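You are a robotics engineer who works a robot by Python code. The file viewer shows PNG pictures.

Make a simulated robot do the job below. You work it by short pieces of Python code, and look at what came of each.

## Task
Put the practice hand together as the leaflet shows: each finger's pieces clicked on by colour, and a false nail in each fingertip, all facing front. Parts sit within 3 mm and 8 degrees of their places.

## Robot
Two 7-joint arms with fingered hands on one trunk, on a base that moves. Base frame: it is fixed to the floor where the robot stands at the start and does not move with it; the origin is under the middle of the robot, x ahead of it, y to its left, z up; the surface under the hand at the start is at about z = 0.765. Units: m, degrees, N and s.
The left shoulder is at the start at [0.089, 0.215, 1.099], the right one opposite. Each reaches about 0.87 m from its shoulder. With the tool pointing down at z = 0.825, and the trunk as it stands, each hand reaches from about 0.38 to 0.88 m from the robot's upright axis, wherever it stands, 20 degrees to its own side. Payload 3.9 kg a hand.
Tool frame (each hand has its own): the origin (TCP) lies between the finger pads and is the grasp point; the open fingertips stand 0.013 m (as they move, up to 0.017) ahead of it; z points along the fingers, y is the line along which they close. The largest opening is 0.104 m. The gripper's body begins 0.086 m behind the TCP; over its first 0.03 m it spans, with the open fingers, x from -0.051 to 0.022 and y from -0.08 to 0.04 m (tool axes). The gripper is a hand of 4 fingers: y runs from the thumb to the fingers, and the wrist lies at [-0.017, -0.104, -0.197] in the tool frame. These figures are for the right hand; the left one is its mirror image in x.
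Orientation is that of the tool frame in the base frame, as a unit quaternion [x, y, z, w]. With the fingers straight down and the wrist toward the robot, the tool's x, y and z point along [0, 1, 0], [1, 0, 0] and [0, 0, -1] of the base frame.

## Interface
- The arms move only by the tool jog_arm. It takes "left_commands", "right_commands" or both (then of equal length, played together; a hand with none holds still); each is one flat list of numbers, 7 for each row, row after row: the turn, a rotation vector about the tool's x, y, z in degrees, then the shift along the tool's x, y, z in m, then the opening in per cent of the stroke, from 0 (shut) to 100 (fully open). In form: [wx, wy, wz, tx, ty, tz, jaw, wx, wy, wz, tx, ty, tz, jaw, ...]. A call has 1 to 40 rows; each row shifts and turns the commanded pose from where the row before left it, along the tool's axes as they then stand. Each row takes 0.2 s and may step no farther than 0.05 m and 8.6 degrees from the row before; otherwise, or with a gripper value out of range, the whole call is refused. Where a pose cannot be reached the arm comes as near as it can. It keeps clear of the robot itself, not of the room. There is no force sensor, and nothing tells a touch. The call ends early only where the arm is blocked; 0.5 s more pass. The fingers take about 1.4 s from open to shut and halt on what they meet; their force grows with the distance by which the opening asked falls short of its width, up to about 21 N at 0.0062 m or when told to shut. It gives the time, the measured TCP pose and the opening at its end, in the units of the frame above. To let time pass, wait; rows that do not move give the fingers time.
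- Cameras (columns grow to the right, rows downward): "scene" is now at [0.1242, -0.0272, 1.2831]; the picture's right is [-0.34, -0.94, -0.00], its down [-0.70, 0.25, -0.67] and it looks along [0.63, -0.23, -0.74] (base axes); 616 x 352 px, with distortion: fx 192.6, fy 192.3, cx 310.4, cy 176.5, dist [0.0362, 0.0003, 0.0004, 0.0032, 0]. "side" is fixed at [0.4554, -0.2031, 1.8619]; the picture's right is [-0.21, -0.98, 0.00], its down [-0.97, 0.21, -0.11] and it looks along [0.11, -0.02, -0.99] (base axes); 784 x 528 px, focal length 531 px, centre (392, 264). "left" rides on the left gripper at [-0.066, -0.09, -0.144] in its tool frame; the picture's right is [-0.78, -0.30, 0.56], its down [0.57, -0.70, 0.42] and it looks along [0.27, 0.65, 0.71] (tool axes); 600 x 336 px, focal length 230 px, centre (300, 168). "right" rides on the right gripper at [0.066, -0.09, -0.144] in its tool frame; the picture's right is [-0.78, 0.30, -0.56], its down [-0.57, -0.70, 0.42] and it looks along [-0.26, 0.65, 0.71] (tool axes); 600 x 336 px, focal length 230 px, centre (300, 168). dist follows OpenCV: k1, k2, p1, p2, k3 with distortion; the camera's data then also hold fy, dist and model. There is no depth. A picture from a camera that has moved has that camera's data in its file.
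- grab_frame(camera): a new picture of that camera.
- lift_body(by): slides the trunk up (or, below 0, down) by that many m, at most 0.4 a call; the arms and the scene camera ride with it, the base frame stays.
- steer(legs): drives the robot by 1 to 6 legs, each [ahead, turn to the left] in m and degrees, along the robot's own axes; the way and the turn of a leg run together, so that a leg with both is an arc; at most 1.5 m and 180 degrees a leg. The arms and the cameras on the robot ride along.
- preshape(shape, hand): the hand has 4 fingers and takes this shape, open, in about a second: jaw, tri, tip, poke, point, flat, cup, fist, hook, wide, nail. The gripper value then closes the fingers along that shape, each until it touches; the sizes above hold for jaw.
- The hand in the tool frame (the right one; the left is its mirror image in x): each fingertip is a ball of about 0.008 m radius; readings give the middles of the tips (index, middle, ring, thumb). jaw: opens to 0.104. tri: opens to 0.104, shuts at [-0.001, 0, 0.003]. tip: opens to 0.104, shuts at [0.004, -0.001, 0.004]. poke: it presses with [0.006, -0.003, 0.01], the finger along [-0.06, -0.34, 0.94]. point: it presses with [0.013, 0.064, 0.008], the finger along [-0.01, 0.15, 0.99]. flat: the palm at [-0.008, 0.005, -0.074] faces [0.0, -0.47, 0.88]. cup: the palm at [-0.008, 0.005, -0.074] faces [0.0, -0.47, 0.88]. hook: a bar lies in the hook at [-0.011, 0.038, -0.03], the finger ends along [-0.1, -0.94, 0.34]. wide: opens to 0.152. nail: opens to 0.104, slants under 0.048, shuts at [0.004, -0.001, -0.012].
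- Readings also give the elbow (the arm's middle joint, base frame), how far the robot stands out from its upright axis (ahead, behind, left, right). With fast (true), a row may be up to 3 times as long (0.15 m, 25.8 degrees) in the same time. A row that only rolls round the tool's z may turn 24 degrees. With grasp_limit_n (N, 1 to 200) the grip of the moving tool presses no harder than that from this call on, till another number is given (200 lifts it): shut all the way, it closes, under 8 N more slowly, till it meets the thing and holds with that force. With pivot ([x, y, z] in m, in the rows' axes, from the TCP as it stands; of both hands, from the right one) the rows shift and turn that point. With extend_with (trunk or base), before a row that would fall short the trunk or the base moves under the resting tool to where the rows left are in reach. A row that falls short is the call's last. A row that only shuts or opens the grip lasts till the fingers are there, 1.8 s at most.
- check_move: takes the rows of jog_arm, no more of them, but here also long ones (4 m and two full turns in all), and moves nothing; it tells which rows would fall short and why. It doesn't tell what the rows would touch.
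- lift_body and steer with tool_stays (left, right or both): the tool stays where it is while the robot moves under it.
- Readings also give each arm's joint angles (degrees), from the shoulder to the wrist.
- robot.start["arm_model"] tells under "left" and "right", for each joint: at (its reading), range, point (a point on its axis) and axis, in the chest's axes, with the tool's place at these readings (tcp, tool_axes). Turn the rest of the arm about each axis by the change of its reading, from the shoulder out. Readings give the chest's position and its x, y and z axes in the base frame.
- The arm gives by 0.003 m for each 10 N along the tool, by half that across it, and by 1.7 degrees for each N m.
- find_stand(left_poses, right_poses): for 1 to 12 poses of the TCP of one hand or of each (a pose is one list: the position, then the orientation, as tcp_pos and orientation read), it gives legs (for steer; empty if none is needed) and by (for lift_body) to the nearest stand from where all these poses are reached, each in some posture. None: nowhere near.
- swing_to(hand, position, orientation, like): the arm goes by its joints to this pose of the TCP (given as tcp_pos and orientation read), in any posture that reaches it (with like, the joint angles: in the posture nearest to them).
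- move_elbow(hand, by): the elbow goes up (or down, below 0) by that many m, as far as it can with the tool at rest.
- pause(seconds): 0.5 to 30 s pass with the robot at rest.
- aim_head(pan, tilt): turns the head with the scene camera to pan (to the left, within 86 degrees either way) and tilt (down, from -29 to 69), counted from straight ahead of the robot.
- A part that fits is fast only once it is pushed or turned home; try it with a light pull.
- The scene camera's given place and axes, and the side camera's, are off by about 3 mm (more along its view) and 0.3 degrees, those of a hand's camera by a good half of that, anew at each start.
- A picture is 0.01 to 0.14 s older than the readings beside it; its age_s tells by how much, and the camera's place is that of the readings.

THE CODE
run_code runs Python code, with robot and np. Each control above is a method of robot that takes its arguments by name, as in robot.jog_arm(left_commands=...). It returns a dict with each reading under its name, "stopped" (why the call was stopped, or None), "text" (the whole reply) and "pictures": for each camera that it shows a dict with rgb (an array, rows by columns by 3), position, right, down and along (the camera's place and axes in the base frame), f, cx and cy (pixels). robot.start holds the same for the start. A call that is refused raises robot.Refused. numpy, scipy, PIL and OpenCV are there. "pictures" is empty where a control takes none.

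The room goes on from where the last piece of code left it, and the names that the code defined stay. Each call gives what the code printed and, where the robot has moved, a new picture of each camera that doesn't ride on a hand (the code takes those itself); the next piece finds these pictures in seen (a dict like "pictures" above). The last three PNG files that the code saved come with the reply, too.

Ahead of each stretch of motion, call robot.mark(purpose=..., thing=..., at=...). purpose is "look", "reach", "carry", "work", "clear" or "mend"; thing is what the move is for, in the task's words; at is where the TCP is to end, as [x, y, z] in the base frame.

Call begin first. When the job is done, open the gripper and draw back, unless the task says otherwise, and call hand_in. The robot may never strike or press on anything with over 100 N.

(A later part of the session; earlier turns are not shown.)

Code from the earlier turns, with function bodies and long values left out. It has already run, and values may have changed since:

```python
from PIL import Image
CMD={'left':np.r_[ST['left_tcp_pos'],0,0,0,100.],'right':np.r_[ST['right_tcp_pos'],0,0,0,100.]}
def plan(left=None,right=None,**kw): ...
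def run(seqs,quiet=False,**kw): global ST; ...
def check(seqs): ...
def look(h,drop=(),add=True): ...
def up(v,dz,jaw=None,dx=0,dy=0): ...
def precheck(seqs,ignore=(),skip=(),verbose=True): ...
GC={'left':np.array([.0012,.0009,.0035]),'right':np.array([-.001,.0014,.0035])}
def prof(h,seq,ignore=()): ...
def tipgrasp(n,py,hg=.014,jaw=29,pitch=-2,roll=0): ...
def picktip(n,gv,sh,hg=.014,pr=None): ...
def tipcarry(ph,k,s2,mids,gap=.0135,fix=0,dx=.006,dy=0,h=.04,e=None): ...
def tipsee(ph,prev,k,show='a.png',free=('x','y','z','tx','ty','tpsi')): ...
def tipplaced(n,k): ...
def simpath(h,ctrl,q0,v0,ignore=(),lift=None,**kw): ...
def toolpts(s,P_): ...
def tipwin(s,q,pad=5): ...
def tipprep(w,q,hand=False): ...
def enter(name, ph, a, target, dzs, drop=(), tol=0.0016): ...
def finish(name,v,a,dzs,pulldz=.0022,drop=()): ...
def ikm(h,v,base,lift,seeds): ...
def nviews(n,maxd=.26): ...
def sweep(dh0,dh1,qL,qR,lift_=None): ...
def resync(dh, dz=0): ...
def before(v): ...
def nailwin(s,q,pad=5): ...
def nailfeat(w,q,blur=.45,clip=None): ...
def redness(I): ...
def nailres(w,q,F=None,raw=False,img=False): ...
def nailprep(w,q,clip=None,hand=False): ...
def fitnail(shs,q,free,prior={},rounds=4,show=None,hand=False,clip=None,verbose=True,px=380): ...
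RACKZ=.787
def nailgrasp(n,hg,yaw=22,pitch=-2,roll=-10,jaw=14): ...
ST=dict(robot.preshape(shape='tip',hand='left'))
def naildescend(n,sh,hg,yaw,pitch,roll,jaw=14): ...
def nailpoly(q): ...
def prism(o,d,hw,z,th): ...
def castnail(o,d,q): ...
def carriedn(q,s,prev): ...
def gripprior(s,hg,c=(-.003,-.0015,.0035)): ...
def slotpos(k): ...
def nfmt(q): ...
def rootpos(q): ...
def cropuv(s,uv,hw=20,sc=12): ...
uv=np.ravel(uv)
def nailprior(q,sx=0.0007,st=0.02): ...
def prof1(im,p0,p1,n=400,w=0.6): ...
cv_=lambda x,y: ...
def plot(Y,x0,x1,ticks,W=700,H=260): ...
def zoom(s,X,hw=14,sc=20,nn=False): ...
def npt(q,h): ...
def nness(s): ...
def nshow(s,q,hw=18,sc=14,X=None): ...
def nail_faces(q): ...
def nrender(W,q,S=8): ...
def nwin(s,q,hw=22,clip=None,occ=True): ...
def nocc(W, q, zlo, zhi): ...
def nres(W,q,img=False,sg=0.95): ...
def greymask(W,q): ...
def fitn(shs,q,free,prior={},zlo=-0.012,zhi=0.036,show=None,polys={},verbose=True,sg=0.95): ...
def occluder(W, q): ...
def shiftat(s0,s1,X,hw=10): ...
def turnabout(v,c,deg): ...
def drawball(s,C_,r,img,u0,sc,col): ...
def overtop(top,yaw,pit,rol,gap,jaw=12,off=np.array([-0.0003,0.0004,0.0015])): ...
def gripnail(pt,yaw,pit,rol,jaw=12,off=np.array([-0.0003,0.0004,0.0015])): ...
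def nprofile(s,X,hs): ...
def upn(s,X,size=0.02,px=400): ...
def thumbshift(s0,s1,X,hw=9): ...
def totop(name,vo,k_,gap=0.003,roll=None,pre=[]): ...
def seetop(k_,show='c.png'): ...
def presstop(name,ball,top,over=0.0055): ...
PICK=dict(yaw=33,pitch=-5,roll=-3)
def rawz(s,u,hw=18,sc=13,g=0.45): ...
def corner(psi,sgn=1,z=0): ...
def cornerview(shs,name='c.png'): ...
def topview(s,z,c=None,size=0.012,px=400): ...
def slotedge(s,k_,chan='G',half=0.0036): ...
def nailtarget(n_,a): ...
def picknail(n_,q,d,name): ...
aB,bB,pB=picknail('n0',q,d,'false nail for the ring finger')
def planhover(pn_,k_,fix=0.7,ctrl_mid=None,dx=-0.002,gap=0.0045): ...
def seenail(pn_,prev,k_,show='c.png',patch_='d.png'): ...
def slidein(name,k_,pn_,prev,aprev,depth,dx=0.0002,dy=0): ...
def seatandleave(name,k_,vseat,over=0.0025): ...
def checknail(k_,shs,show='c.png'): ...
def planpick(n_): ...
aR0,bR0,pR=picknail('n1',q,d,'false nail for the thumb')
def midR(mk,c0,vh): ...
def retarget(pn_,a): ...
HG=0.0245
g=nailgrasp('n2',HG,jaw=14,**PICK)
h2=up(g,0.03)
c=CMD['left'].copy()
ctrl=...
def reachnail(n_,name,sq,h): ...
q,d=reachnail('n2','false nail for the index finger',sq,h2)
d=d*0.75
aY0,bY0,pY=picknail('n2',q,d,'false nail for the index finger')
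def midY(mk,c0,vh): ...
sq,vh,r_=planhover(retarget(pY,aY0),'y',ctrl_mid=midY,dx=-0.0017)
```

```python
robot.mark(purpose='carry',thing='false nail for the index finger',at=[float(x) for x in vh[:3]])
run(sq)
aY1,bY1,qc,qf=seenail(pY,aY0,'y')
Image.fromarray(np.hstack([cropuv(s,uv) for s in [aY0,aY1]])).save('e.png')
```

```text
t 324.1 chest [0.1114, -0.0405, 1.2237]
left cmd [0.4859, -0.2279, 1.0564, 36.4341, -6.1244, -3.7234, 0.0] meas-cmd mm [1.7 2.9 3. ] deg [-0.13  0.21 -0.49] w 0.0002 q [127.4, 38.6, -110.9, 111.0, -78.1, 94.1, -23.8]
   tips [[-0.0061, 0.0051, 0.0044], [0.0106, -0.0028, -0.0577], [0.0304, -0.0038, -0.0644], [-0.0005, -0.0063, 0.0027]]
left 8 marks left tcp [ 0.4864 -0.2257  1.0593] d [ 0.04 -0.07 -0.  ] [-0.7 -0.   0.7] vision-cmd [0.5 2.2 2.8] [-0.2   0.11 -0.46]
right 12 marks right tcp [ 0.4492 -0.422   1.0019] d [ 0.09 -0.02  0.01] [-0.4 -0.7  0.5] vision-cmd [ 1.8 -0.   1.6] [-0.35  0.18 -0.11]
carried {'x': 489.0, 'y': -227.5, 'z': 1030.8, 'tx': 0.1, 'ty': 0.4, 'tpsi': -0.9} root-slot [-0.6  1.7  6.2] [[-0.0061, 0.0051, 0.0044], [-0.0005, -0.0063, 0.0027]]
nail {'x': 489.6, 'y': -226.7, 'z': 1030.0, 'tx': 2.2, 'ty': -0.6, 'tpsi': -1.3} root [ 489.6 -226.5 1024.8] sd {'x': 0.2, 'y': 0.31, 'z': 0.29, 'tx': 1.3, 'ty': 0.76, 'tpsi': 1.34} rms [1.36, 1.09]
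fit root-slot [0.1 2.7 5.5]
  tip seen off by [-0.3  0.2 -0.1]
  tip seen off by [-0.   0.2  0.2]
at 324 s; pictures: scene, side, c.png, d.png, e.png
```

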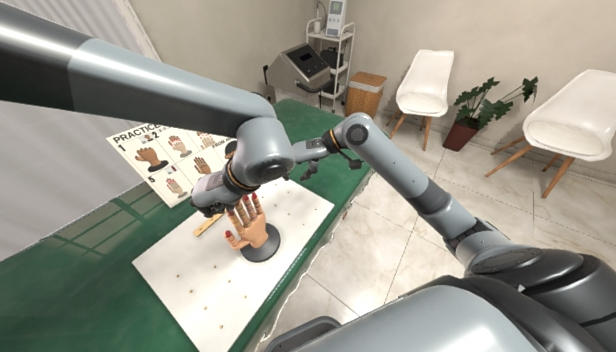

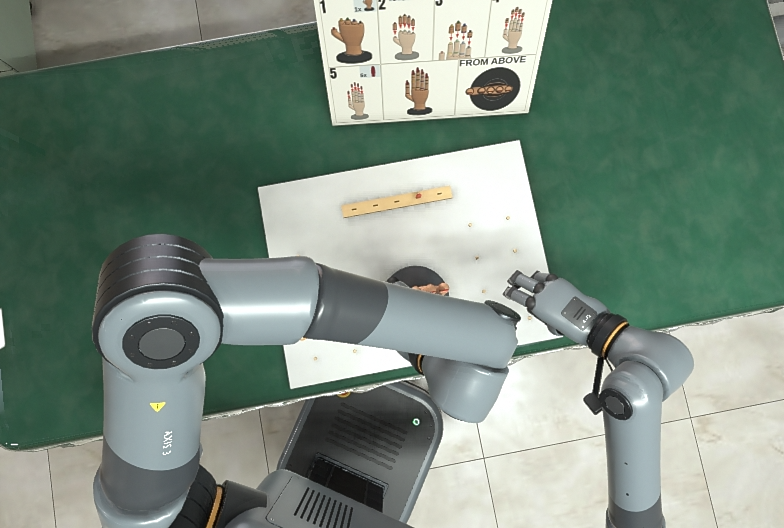

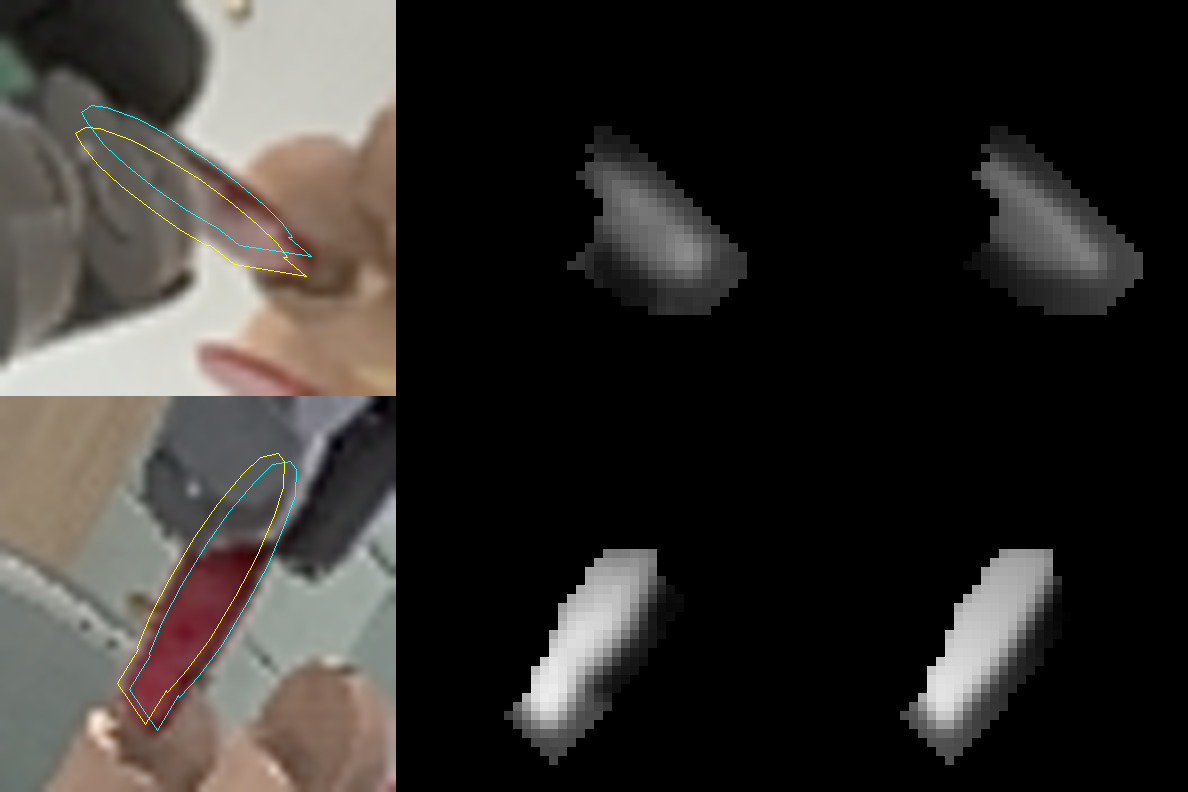

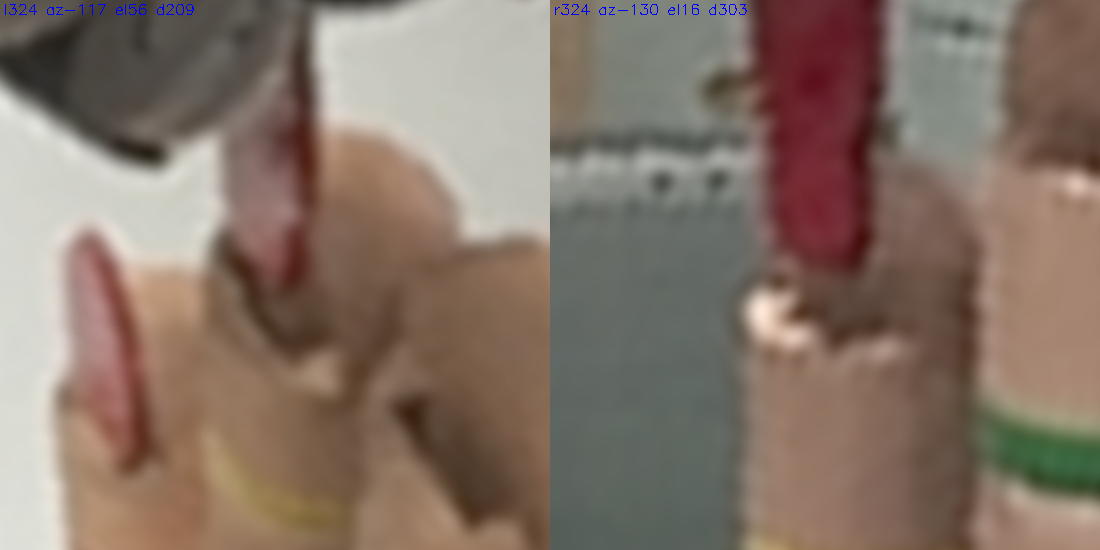

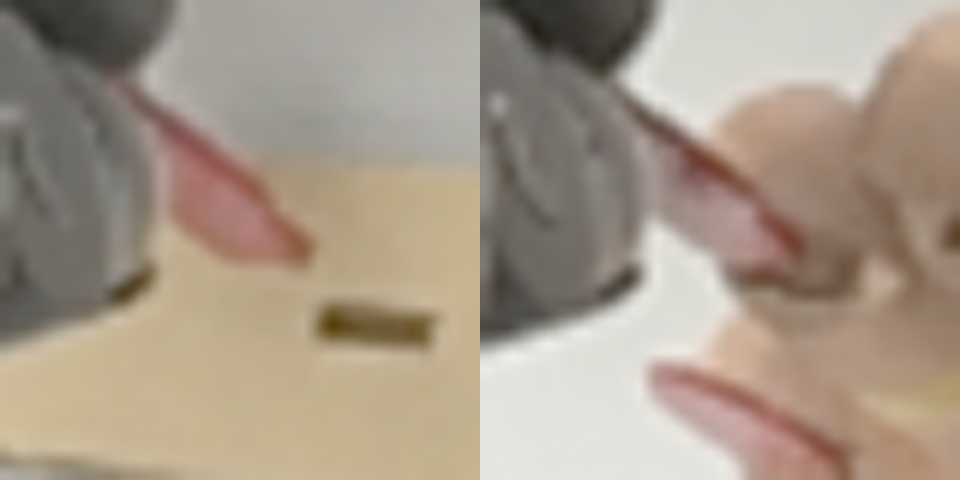

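```python
print(CMD['left'],ST['clock'])
v=up(CMD['left'],-0.003,dx=0.0001,dy=-0.0012)
robot.mark(purpose='carry',thing='false nail for the index finger',at=[float(x) for x in v[:3]])
run({'left':[up(v,0.0015,dy=0.0003),v]},quiet=True)
aY2,bY2,qc,qf=seenail(pY,aY0,'y')
```

```text
[ 0.4859 -0.2279  1.0564 36.4341 -6.1244 -3.7234  0.    ] 324.1
left 9 marks left tcp [ 0.4861 -0.2285  1.0552] d [-0.   -0.01  0.  ] [-0.7 -0.  -0.3] vision-cmd [0.  0.6 1.8] [-0.22  0.19 -0.43]
right 12 marks right tcp [ 0.4494 -0.422   1.0018] d [ 0.1  -0.01 -0.01] [-0.4 -0.6  0.4] vision-cmd [ 2.  -0.   1.5] [-0.33  0.17 -0.11]
carried {'x': 488.6, 'y': -230.3, 'z': 1026.7, 'tx': 0.1, 'ty': 0.5, 'tpsi': -0.9} root-slot [-1.  -1.   2.2] [[-0.0061, 0.0051, 0.0044], [-0.0005, -0.0063, 0.0027]]
nail {'x': 488.8, 'y': -229.7, 'z': 1026.4, 'tx': -2.7, 'ty': 1.0, 'tpsi': 1.1} root [ 488.7 -230.  1021.2] sd {'x': 0.2, 'y': 0.3, 'z': 0.28, 'tx': 1.47, 'ty': 0.85, 'tpsi': 1.33} rms [1.86, 1.17]
fit root-slot [-0.9 -0.8  1.9]
  tip seen off by [ 0.1 -0.1 -0.4]
  tip seen off by [-0.1  0.1  0.1]
at 325 s; pictures: scene, side, c.png, d.png
```

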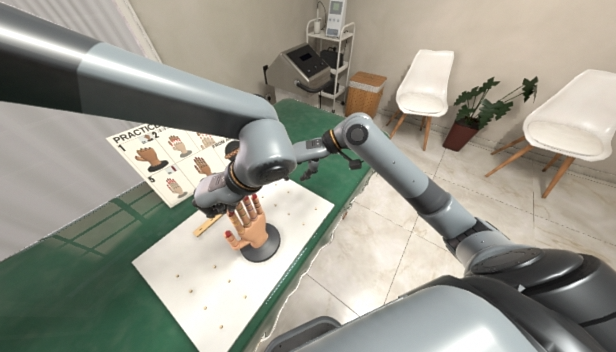

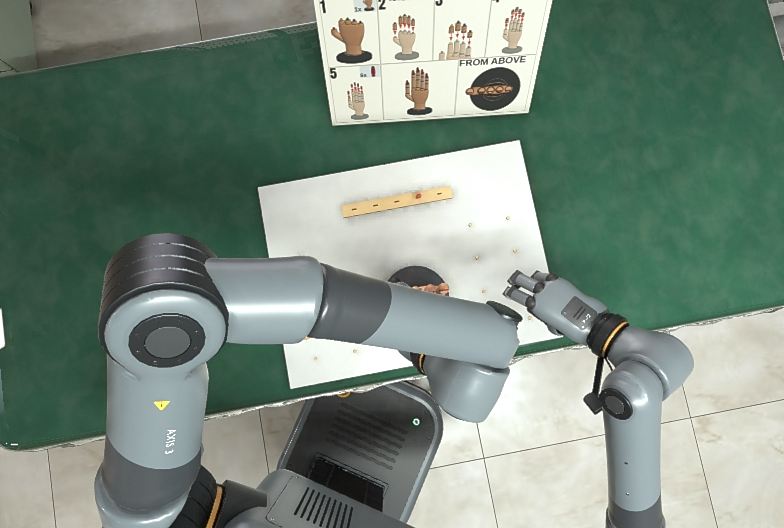

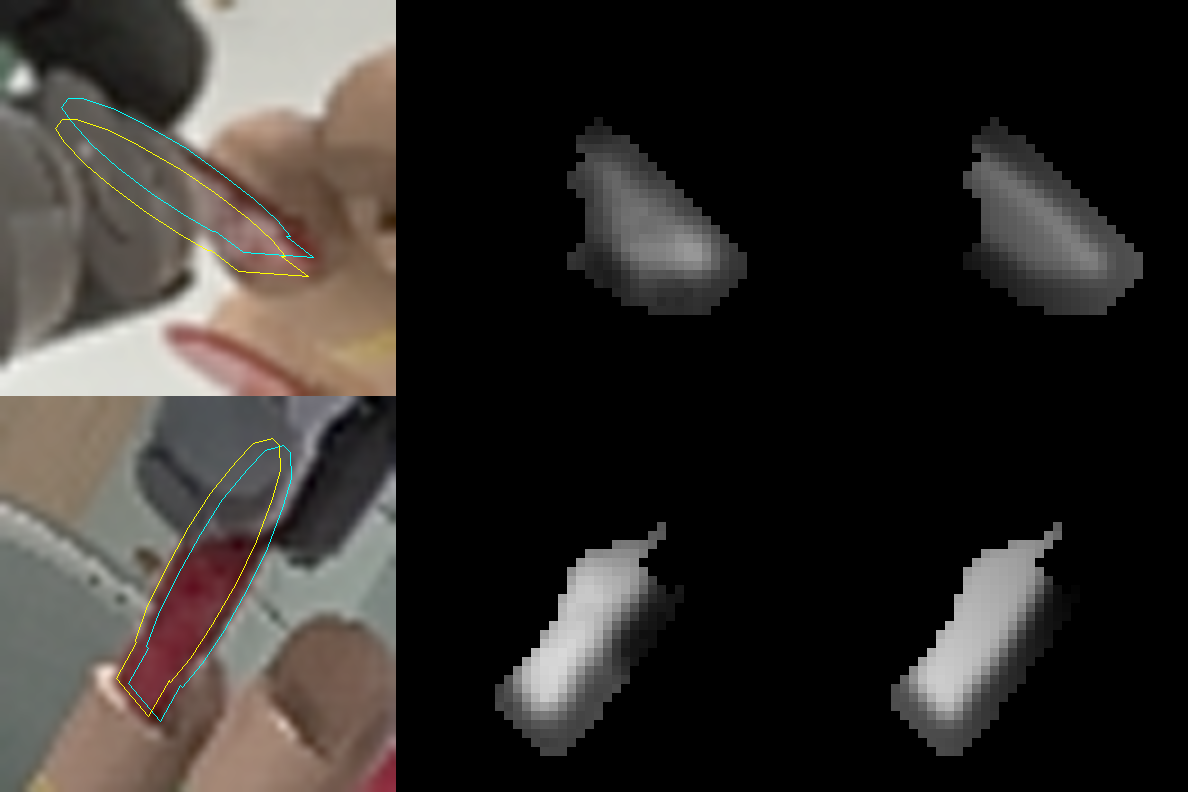

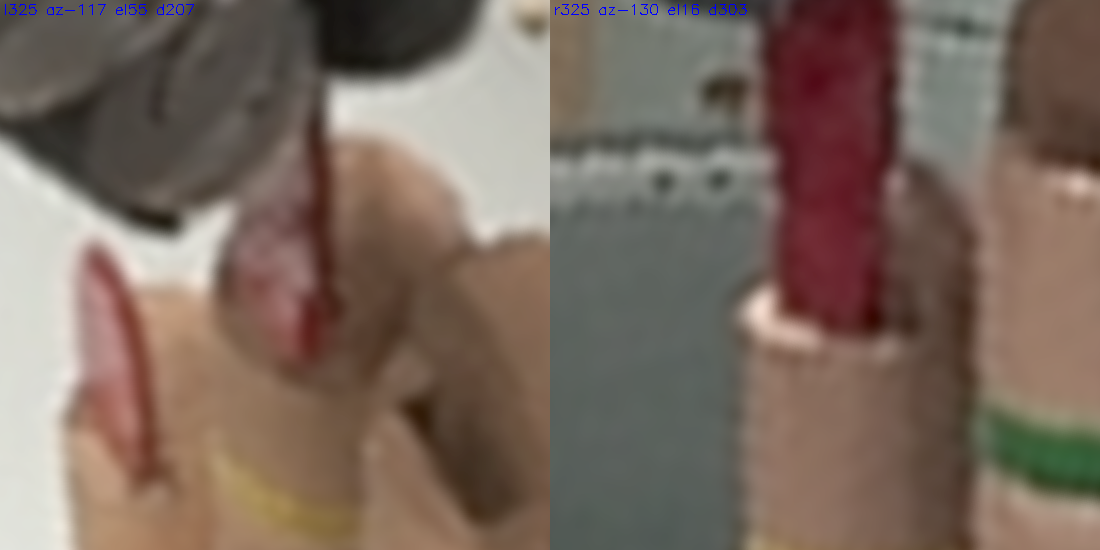

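```python
v=up(CMD['left'],-0.0003,dx=0.0009,dy=0.0005)
run({'left':[v]},quiet=True)
aY3,bY3,qc,qf=seenail(pY,aY0,'y')
```

```text
left 8 marks left tcp [ 0.4863 -0.2279  1.0552] d [ 0.04 -0.    0.  ] [-0.5 -0.4 -0. ] vision-cmd [-0.6  0.7  2.1] [-0.22  0.11 -0.51]
right 12 marks right tcp [ 0.4495 -0.4219  1.0021] d [ 0.08 -0.02 -0.  ] [-0.2 -0.7  0.6] vision-cmd [2.1 0.1 1.8] [-0.35  0.18 -0.11]
carried {'x': 488.9, 'y': -229.7, 'z': 1026.7, 'tx': 0.1, 'ty': 0.4, 'tpsi': -1.0} root-slot [-0.7 -0.4  2.2] [[-0.0061, 0.0051, 0.0044], [-0.0005, -0.0063, 0.0027]]
nail {'x': 489.5, 'y': -229.1, 'z': 1026.6, 'tx': 0.5, 'ty': -0.5, 'tpsi': -0.9} root [ 489.5 -229.1 1021.4] sd {'x': 0.19, 'y': 0.29, 'z': 0.26, 'tx': 1.35, 'ty': 0.82, 'tpsi': 1.3} rms [1.55, 1.16]
fit root-slot [-0.1  0.2  2. ]
  tip seen off by [-0.2  0.  -0.3]
  tip seen off by [-0.1  0.5  0.2]
at 325 s; pictures: scene, side, c.png, d.png
```

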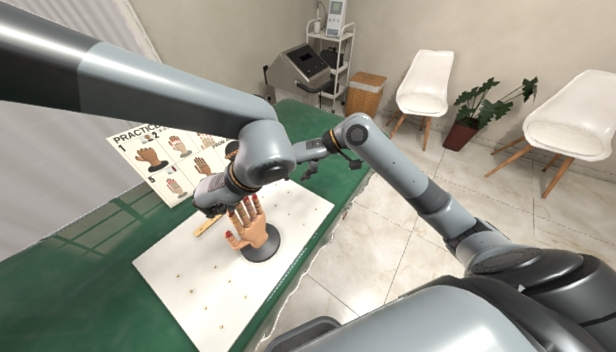

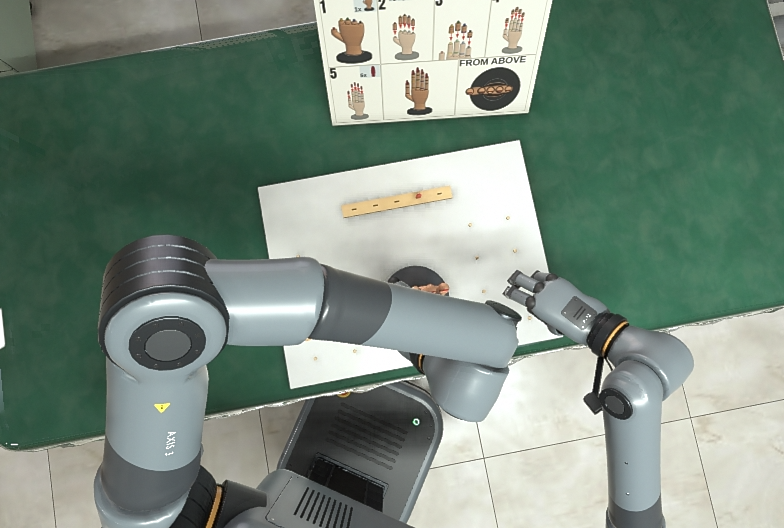

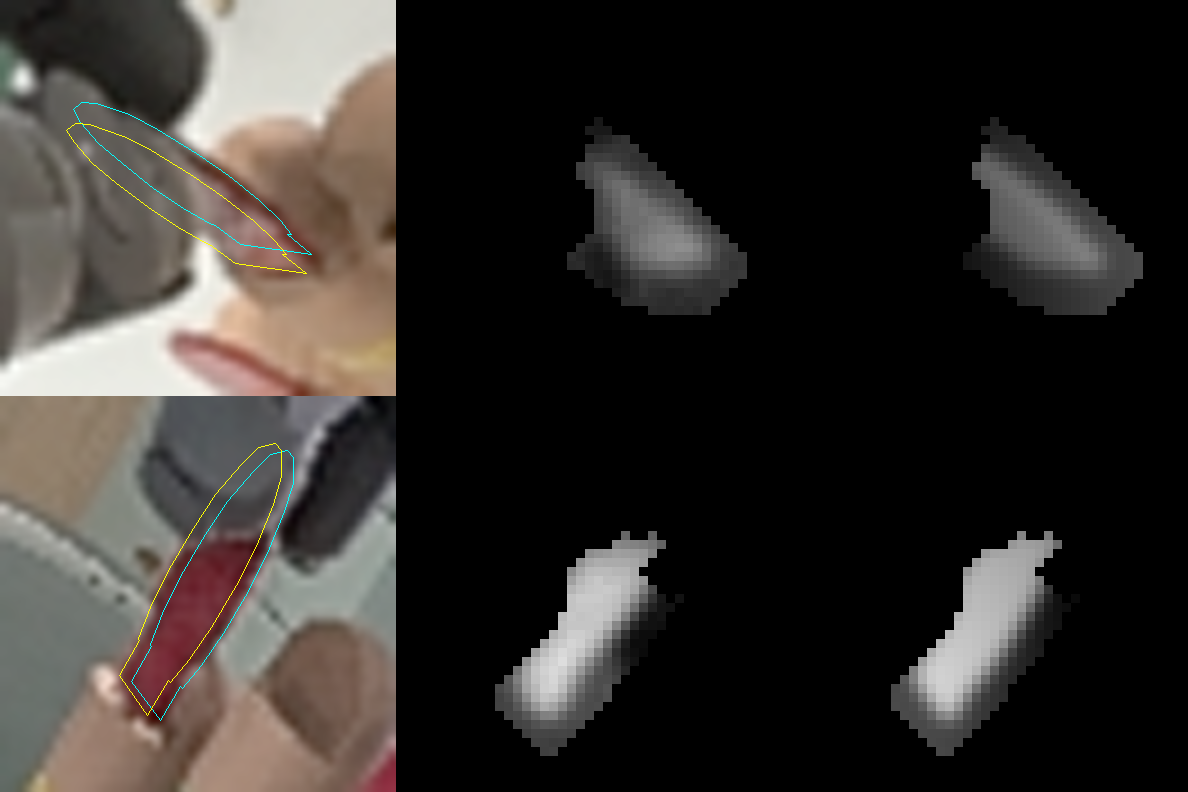

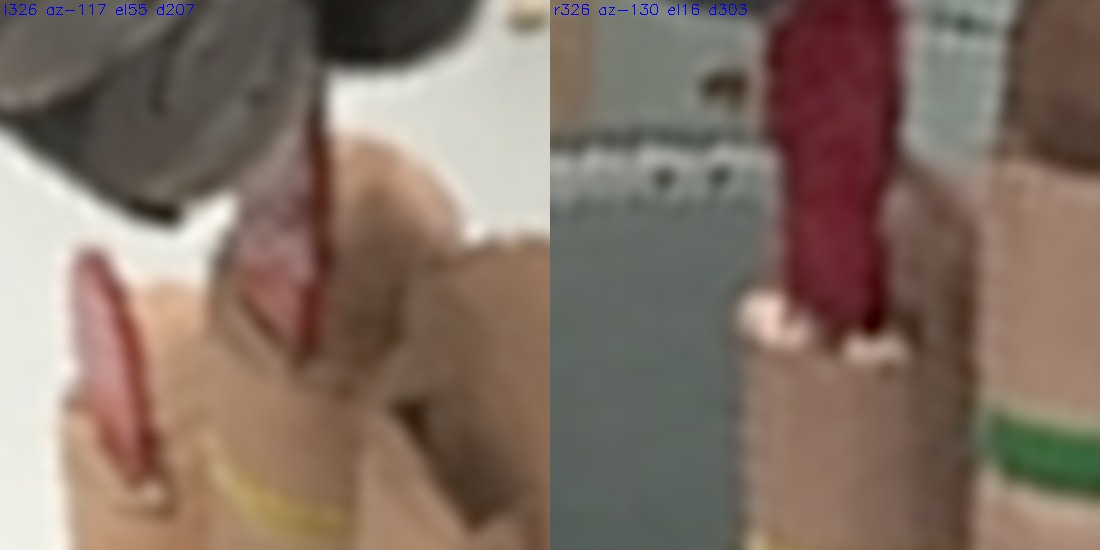

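```python
aY4,bY4=slidein('false nail for the index finger','y',pY,aY0,aY3,0.0052,dx=0.0004,dy=0.0002)
```

```text
left 8 marks left tcp [ 0.4875 -0.2277  1.0474] d [ 0.03 -0.02  0.01] [-0.4  0.   0.4] vision-cmd [0.2 0.7 1.6] [-0.18  0.17 -0.48]
right 12 marks right tcp [ 0.4494 -0.4219  1.0019] d [ 0.09 -0.01 -0.01] [-0.3 -0.7  0.5] vision-cmd [2.  0.1 1.6] [-0.34  0.18 -0.11]
cmd -7.4 hand moved [ 1.2  0.2 -7.8] root-slot [ 0.4 -0.3 -5.6] [[-0.0061, 0.0051, 0.0044], [-0.0005, -0.0063, 0.0027]]
at 326 s; pictures: scene, side, d.png
```

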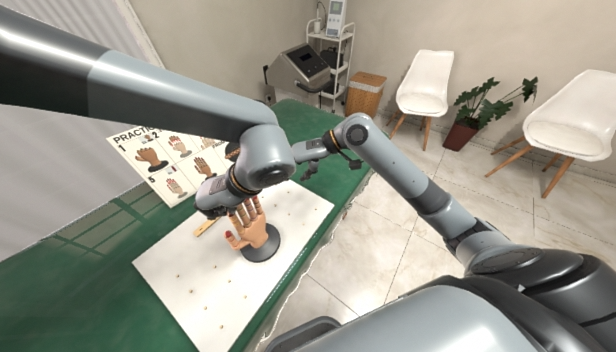

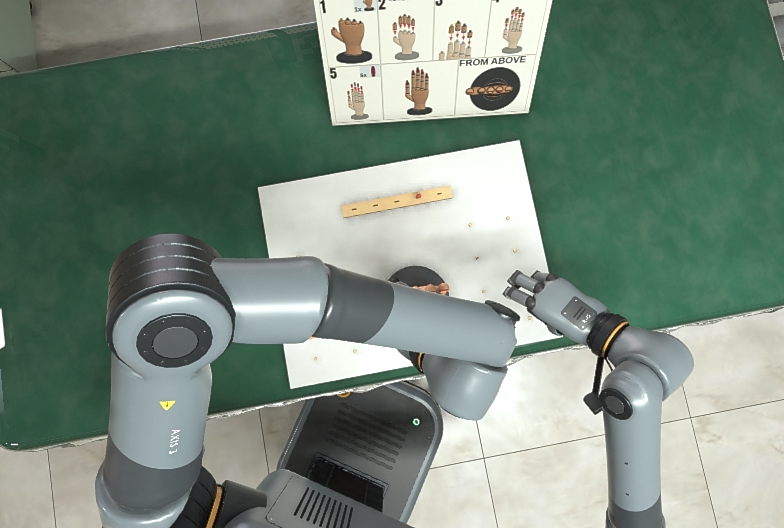

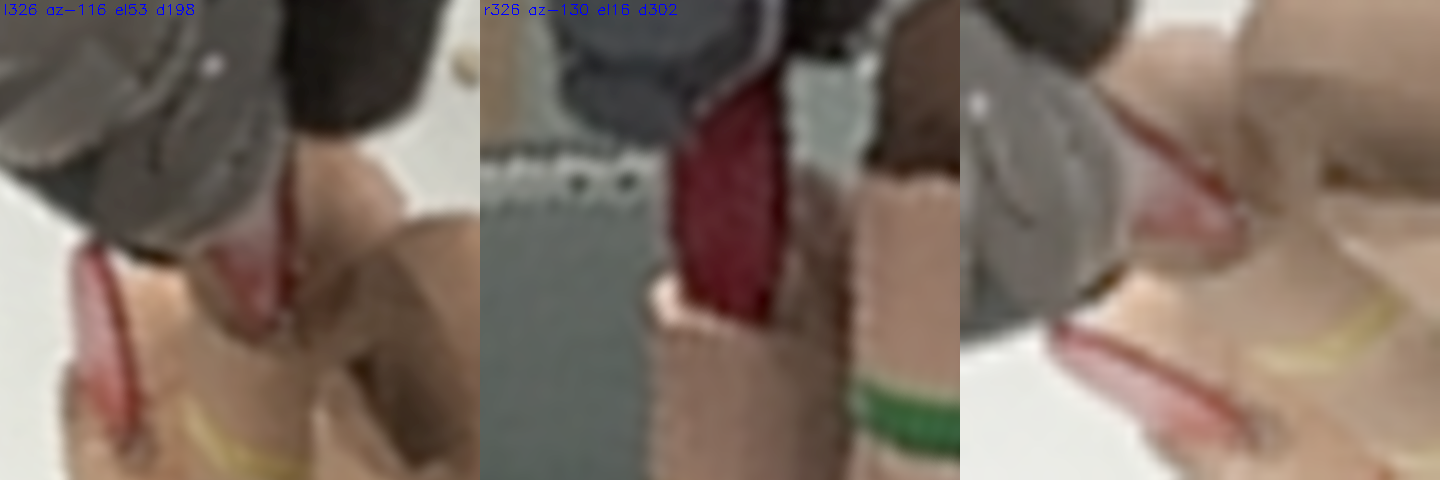

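```python
vseat=up(CMD['left'],-0.0027,dx=-0.0003)
aY5,bY5=seatandleave('false nail for the index finger','y',vseat,over=0.0036)
qY_=checknail('y',[aY5,bY5])
HG=0.025
g=nailgrasp('n3',HG,jaw=14,**PICK); h3=up(g,0.03); c=CMD['left'].copy()
ctrl=[up(c,0.035),np.array([0.53,-0.232,1.135,35,-6,-3,14]),np.array([0.62,-0.27,1.12,33,-5,-3,14]),np.array([0.695,-0.31,1.03,33,-5,-3,14]),up(h3,0.05),h3]
sq=plan(left=ctrl); prof('left',sq['left']); r_=precheck(sq); print(check(sq))
```

```text
left 8 marks left tcp [ 0.4869 -0.2281  1.0425] d [ 0.09 -0.03  0.02] [-0.4 -0.3  0.3] vision-cmd [-0.2  0.3  3.1] [-0.28  0.01 -0.46]
right 12 marks right tcp [ 0.4491 -0.4218  1.0019] d [ 0.1  -0.02  0.  ] [-0.3 -0.6  0.4] vision-cmd [1.7 0.2 1.6] [-0.34  0.17 -0.11]
pressed: vision-cmd z 3.1
left 8 marks left tcp [ 0.4871 -0.2275  1.0651] d [ 0.02 -0.   -0.  ] [-0.4 -0.3  0. ] vision-cmd [0.1 1.  2. ] [-0.25  0.12 -0.48]
right 11 marks right tcp [ 0.4493 -0.4218  1.002 ] d [ 0.09 -0.03  0.02] [-0.2 -0.6  0.5] vision-cmd [1.9 0.2 1.7] [-0.33  0.19 -0.12]
nail {'x': 489.5, 'y': -229.6, 'z': 1017.6, 'tx': 0.8, 'ty': -0.6, 'tpsi': -1.9} sd {'x': 0.13, 'y': 0.16, 'z': 0.11, 'tx': 0.41, 'ty': 0.28, 'tpsi': 0.61} sg [16.0, 9.2]
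y origin - slot [-0.1 -0.4 -1.7]
10:th2 18:th2 38:th2 63:th2 84:th2 105:th2 123:th1 116:i1 94:i1 91:i1 75:wrist 45:th2 25:th2 19:th2 | joint margin 16
rows 42 clear {'left': (np.float64(0.0102), 'th2', 0)} arms (np.float64(0.049), 'wrist', 37) ikerr {'left': np.float64(0.0002)} {'left': [94.0, 20.0, -122.0, 57.0, -96.0, 74.0, -50.0]}
['every row is in reach']
None
at 329 s; pictures: scene, side, c.png
```

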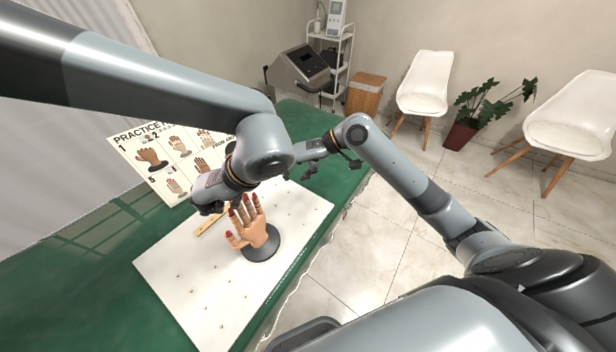

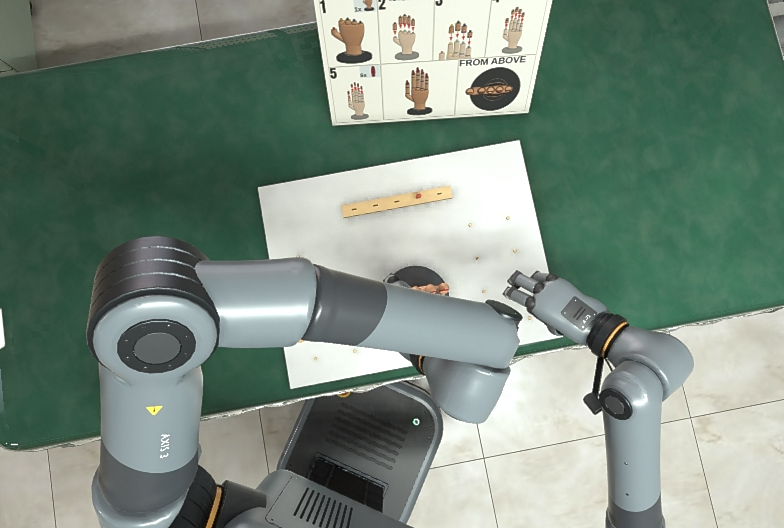

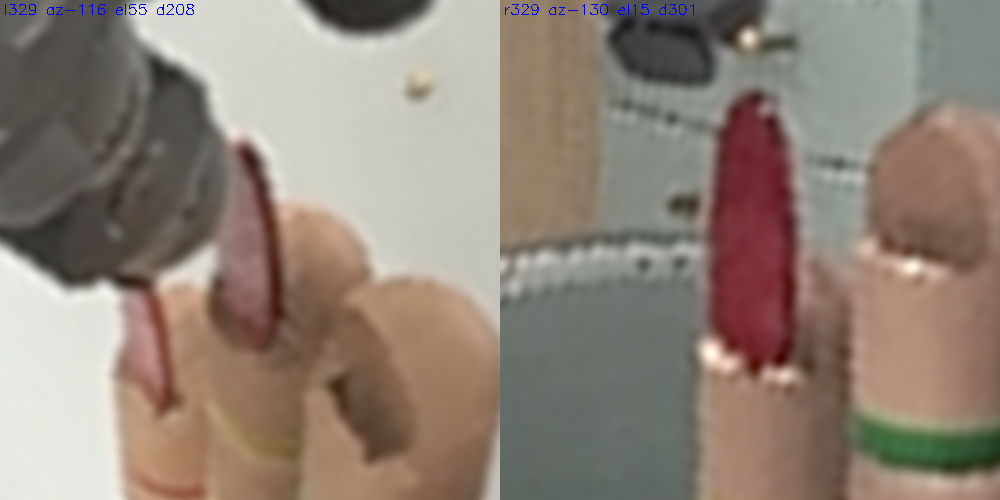

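```python
q,d=reachnail('n3','false nail for the middle finger',sq,h3)
```

```text
left 2 marks left tcp [ 0.6964 -0.3124  0.8484] d [0.02 0.04 0.01] [0.2 0.2 0.3] vision-cmd [ 0.3 -0.1  2.8] [-0.18 -0.03 -0.2 ]
nail {'x': 697.4, 'y': -314.5, 'z': 786.9, 'tx': 0.0, 'ty': -0.4, 'tpsi': -1.3} sd {'x': 0.05, 'y': 0.12} sg [9.0]
left 1 marks left tcp [ 0.6954 -0.3114  0.8162] d [ 0.07 -0.03  0.07] [-0.6 -0.9  0.2] vision-cmd [-0.5  0.2  3.1] [-0.02  0.08 -0.36]
nail {'x': 697.7, 'y': -314.2, 'z': 786.9, 'tx': 0.0, 'ty': -0.4, 'tpsi': -1.3} sd {'x': 0.06, 'y': 0.12} sg [8.9]
nail - grip centre [ 0.9 -0.  -0.6]
at 334 s; pictures: scene, side, c.png
```

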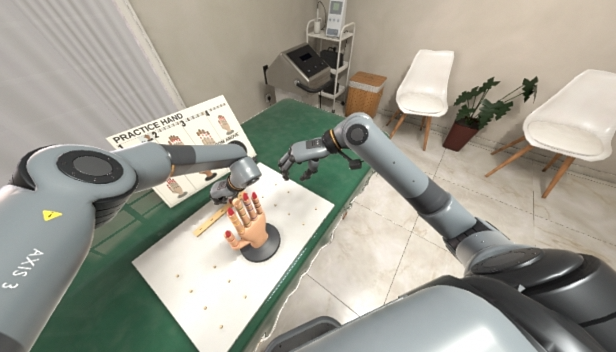

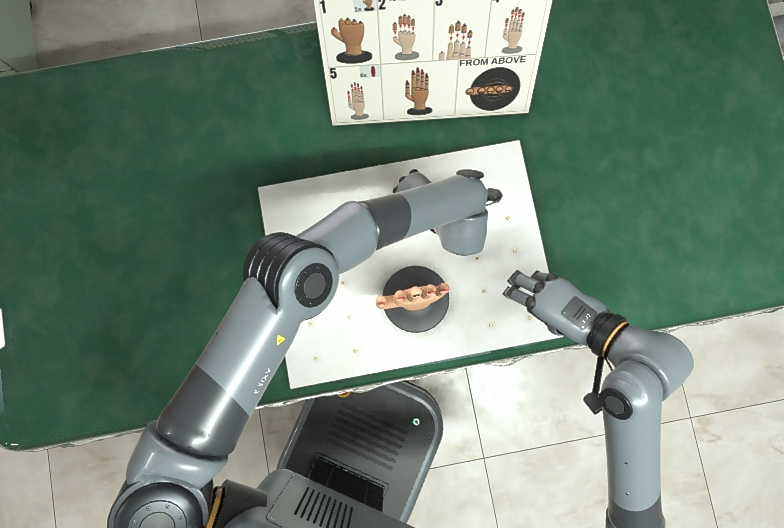

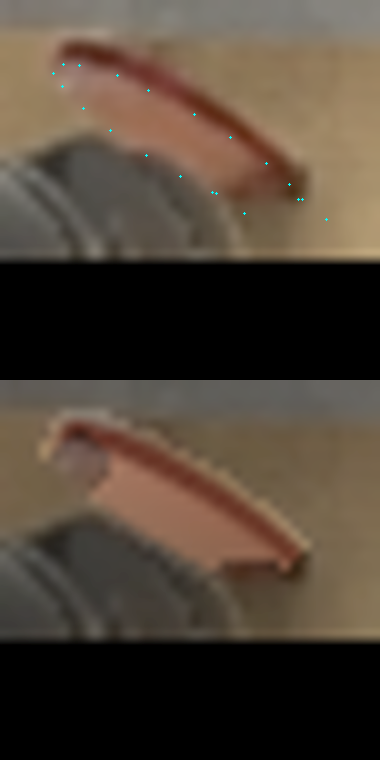

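```python
d[2]+=0.0003
aG0,bG0,pG=picknail('n3',q,d,'false nail for the middle finger'); pG['Rh']=aG0['R']
Image.fromarray(np.hstack([cropuv(s,uv) for s in [aB,aY0,aG0]])).save('d.png')
def midG(mk,c0,vh): return [up(c0,0.08),mk(0.685,-0.30,1.07,0.3),mk(0.58,-0.265,1.15,0.7),mk(vh[0]-0.004,vh[1],1.145,1),up(vh,0.03,dx=-0.003),vh]
sq,vh,r_=planhover(retarget(pG,aG0),'g',ctrl_mid=midG,dx=-0.002); print(vh); print(check(sq))
```

```text
left 0 marks left tcp [ 0.6971 -0.3111  0.8151] d [ 0.06 -0.11  0.12] [-1.4 -1.1 -0.4] vision-cmd [0.3 0.6 2.6] [-0.02  0.05 -0.26]
closed [[-0.0061, 0.0059, 0.0038], [0.0002, -0.0072, 0.0015]]
left 1 marks left tcp [ 0.6963 -0.3112  0.8383] d [-0.02 -0.03  0.  ] [-0.2  0.1 -0.3] vision-cmd [-0.5  0.4  1.8] [-0.2   0.01 -0.21]
right 11 marks right tcp [ 0.4493 -0.4218  1.0021] d [ 0.08  0.   -0.03] [-0.5 -0.9  0.3] vision-cmd [1.9 0.2 1.8] [-0.36  0.16 -0.12]
lifted [[-0.0061, 0.0059, 0.0038], [0.0002, -0.0072, 0.0015]]
nail {'x': 698.2, 'y': -313.6, 'z': 811.3, 'tx': -0.3, 'ty': 1.3, 'tpsi': -2.5} sd {'x': 0.13, 'y': 0.21, 'z': 0.33, 'tx': 0.75, 'ty': 0.52, 'tpsi': 1.26} sg [7.7]
carried {'x': 696.9, 'y': -314.4, 'z': 810.1, 'tx': -0.2, 'ty': -0.4, 'tpsi': -4.1} grip point offset [1.2 0.5 1.7]
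50:wrist 53:wrist 62:wrist 76:wrist 94:i1 99:i1 120:i1 132:th1 116:th1 99:th2 82:th2 68:th2 36:th2 17:i3 11:i3 2:i3 | joint margin 14
rows 45 clear {'left': (np.float64(0.0111), 'i3', 44)} arms (np.float64(0.05), 'wrist', 4) ikerr {'left': np.float64(0.0002)} {'left': [128.0, 36.0, -110.0, 106.0, -77.0, 95.0, -28.0]}
root clear [196, 196, 195, 193, 191, 184, 168, 142, 114, 89, 69, 51, 20, 14, 14]
root path end [[-1.7, -0.9, 65.6], [-3.8, -0.4, 30.9], [-2.1, -0.4, 9.9], [-1.4, -0.4, 3.4]]
[ 0.4854 -0.2515  1.0712 34.8947 -5.9014 -3.3395  0.    ]
['every row is in reach']
None
at 337 s; pictures: scene, side, c.png, d.png
```

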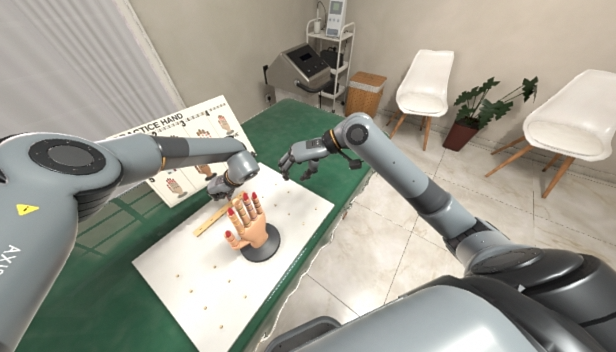

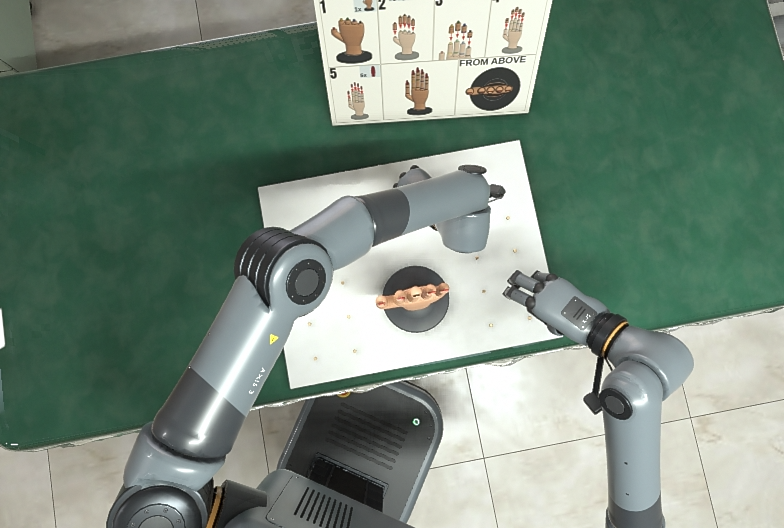

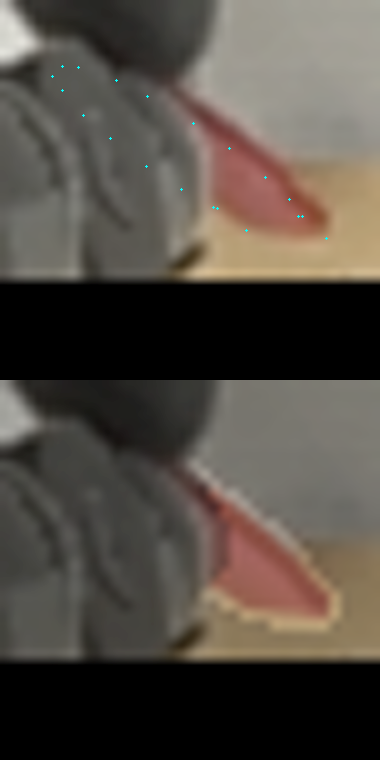

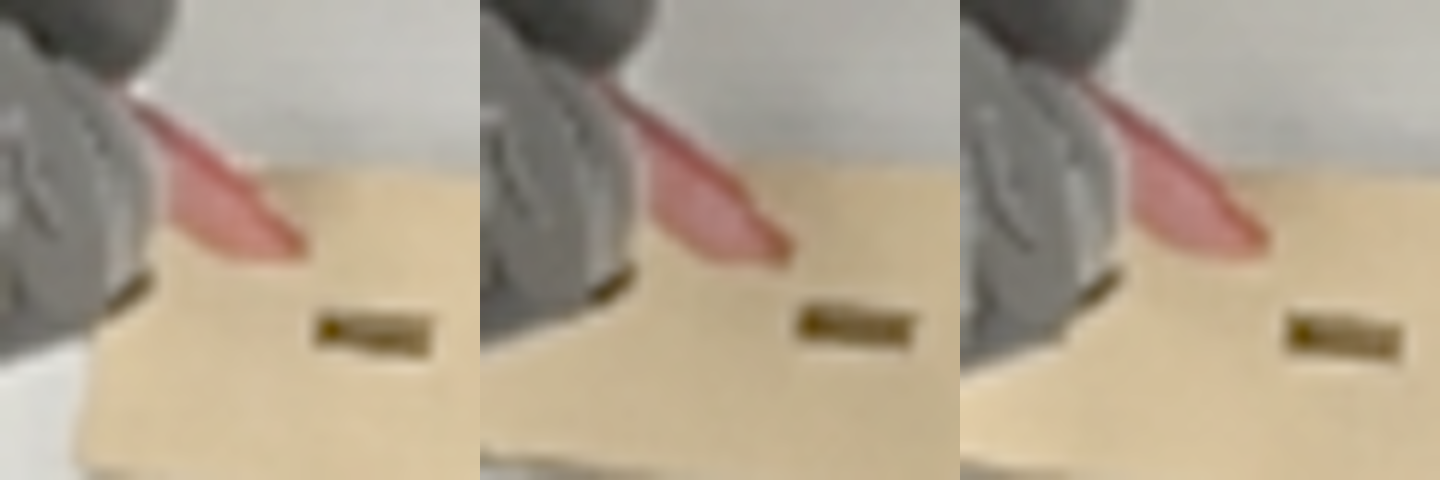

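```python
robot.mark(purpose='carry',thing='false nail for the middle finger',at=[float(x) for x in vh[:3]])
run(sq)
aG1,bG1,qc,qf=seenail(pG,aG0,'g')
Image.fromarray(np.hstack([cropuv(s,uv) for s in [aG0,aG1]])).save('e.png')
```

```text
t 340.2 chest [0.1115, -0.0409, 1.2231]
left cmd [0.4854, -0.2515, 1.0712, 34.8947, -5.9014, -3.3395, 0.0] meas-cmd mm [1.  1.8 1.2] deg [-0.22  0.08 -0.31] w 0.0021 q [128.1, 36.2, -109.8, 106.2, -77.0, 95.0, -27.7]
   tips [[-0.0061, 0.0059, 0.0038], [0.0104, -0.0012, -0.056], [0.0298, -0.0052, -0.0642], [-0.0002, -0.0055, 0.002]]
left 7 marks left tcp [ 0.4854 -0.2506  1.0719] d [ 0.02  0.02 -0.03] [0.3 0.  0.5] vision-cmd [0.  1.  0.7] [-0.19  0.17 -0.32]
right 11 marks right tcp [ 0.4492 -0.4221  1.002 ] d [ 0.09 -0.04  0.02] [-0.3 -0.5  0.4] vision-cmd [ 1.8 -0.1  1.7] [-0.34  0.2  -0.11]
carried {'x': 487.7, 'y': -252.7, 'z': 1044.9, 'tx': -0.1, 'ty': 0.6, 'tpsi': -0.7} root-slot [-1.5  0.5  4.1] [[-0.0061, 0.0059, 0.0038], [-0.0002, -0.0055, 0.002]]
nail {'x': 488.6, 'y': -251.6, 'z': 1044.6, 'tx': 2.8, 'ty': -1.1, 'tpsi': -4.6} root [ 488.7 -251.3 1039.4] sd {'x': 0.19, 'y': 0.23, 'z': 0.21, 'tx': 1.1, 'ty': 0.7, 'tpsi': 0.84} rms [1.48, 1.39]
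fit root-slot [-0.4  1.9  3.8]
  tip seen off by [ 0.   0.3 -0.2]
  tip seen off by [0. 0. 0.]
at 340 s; pictures: scene, side, c.png, d.png, e.png
```

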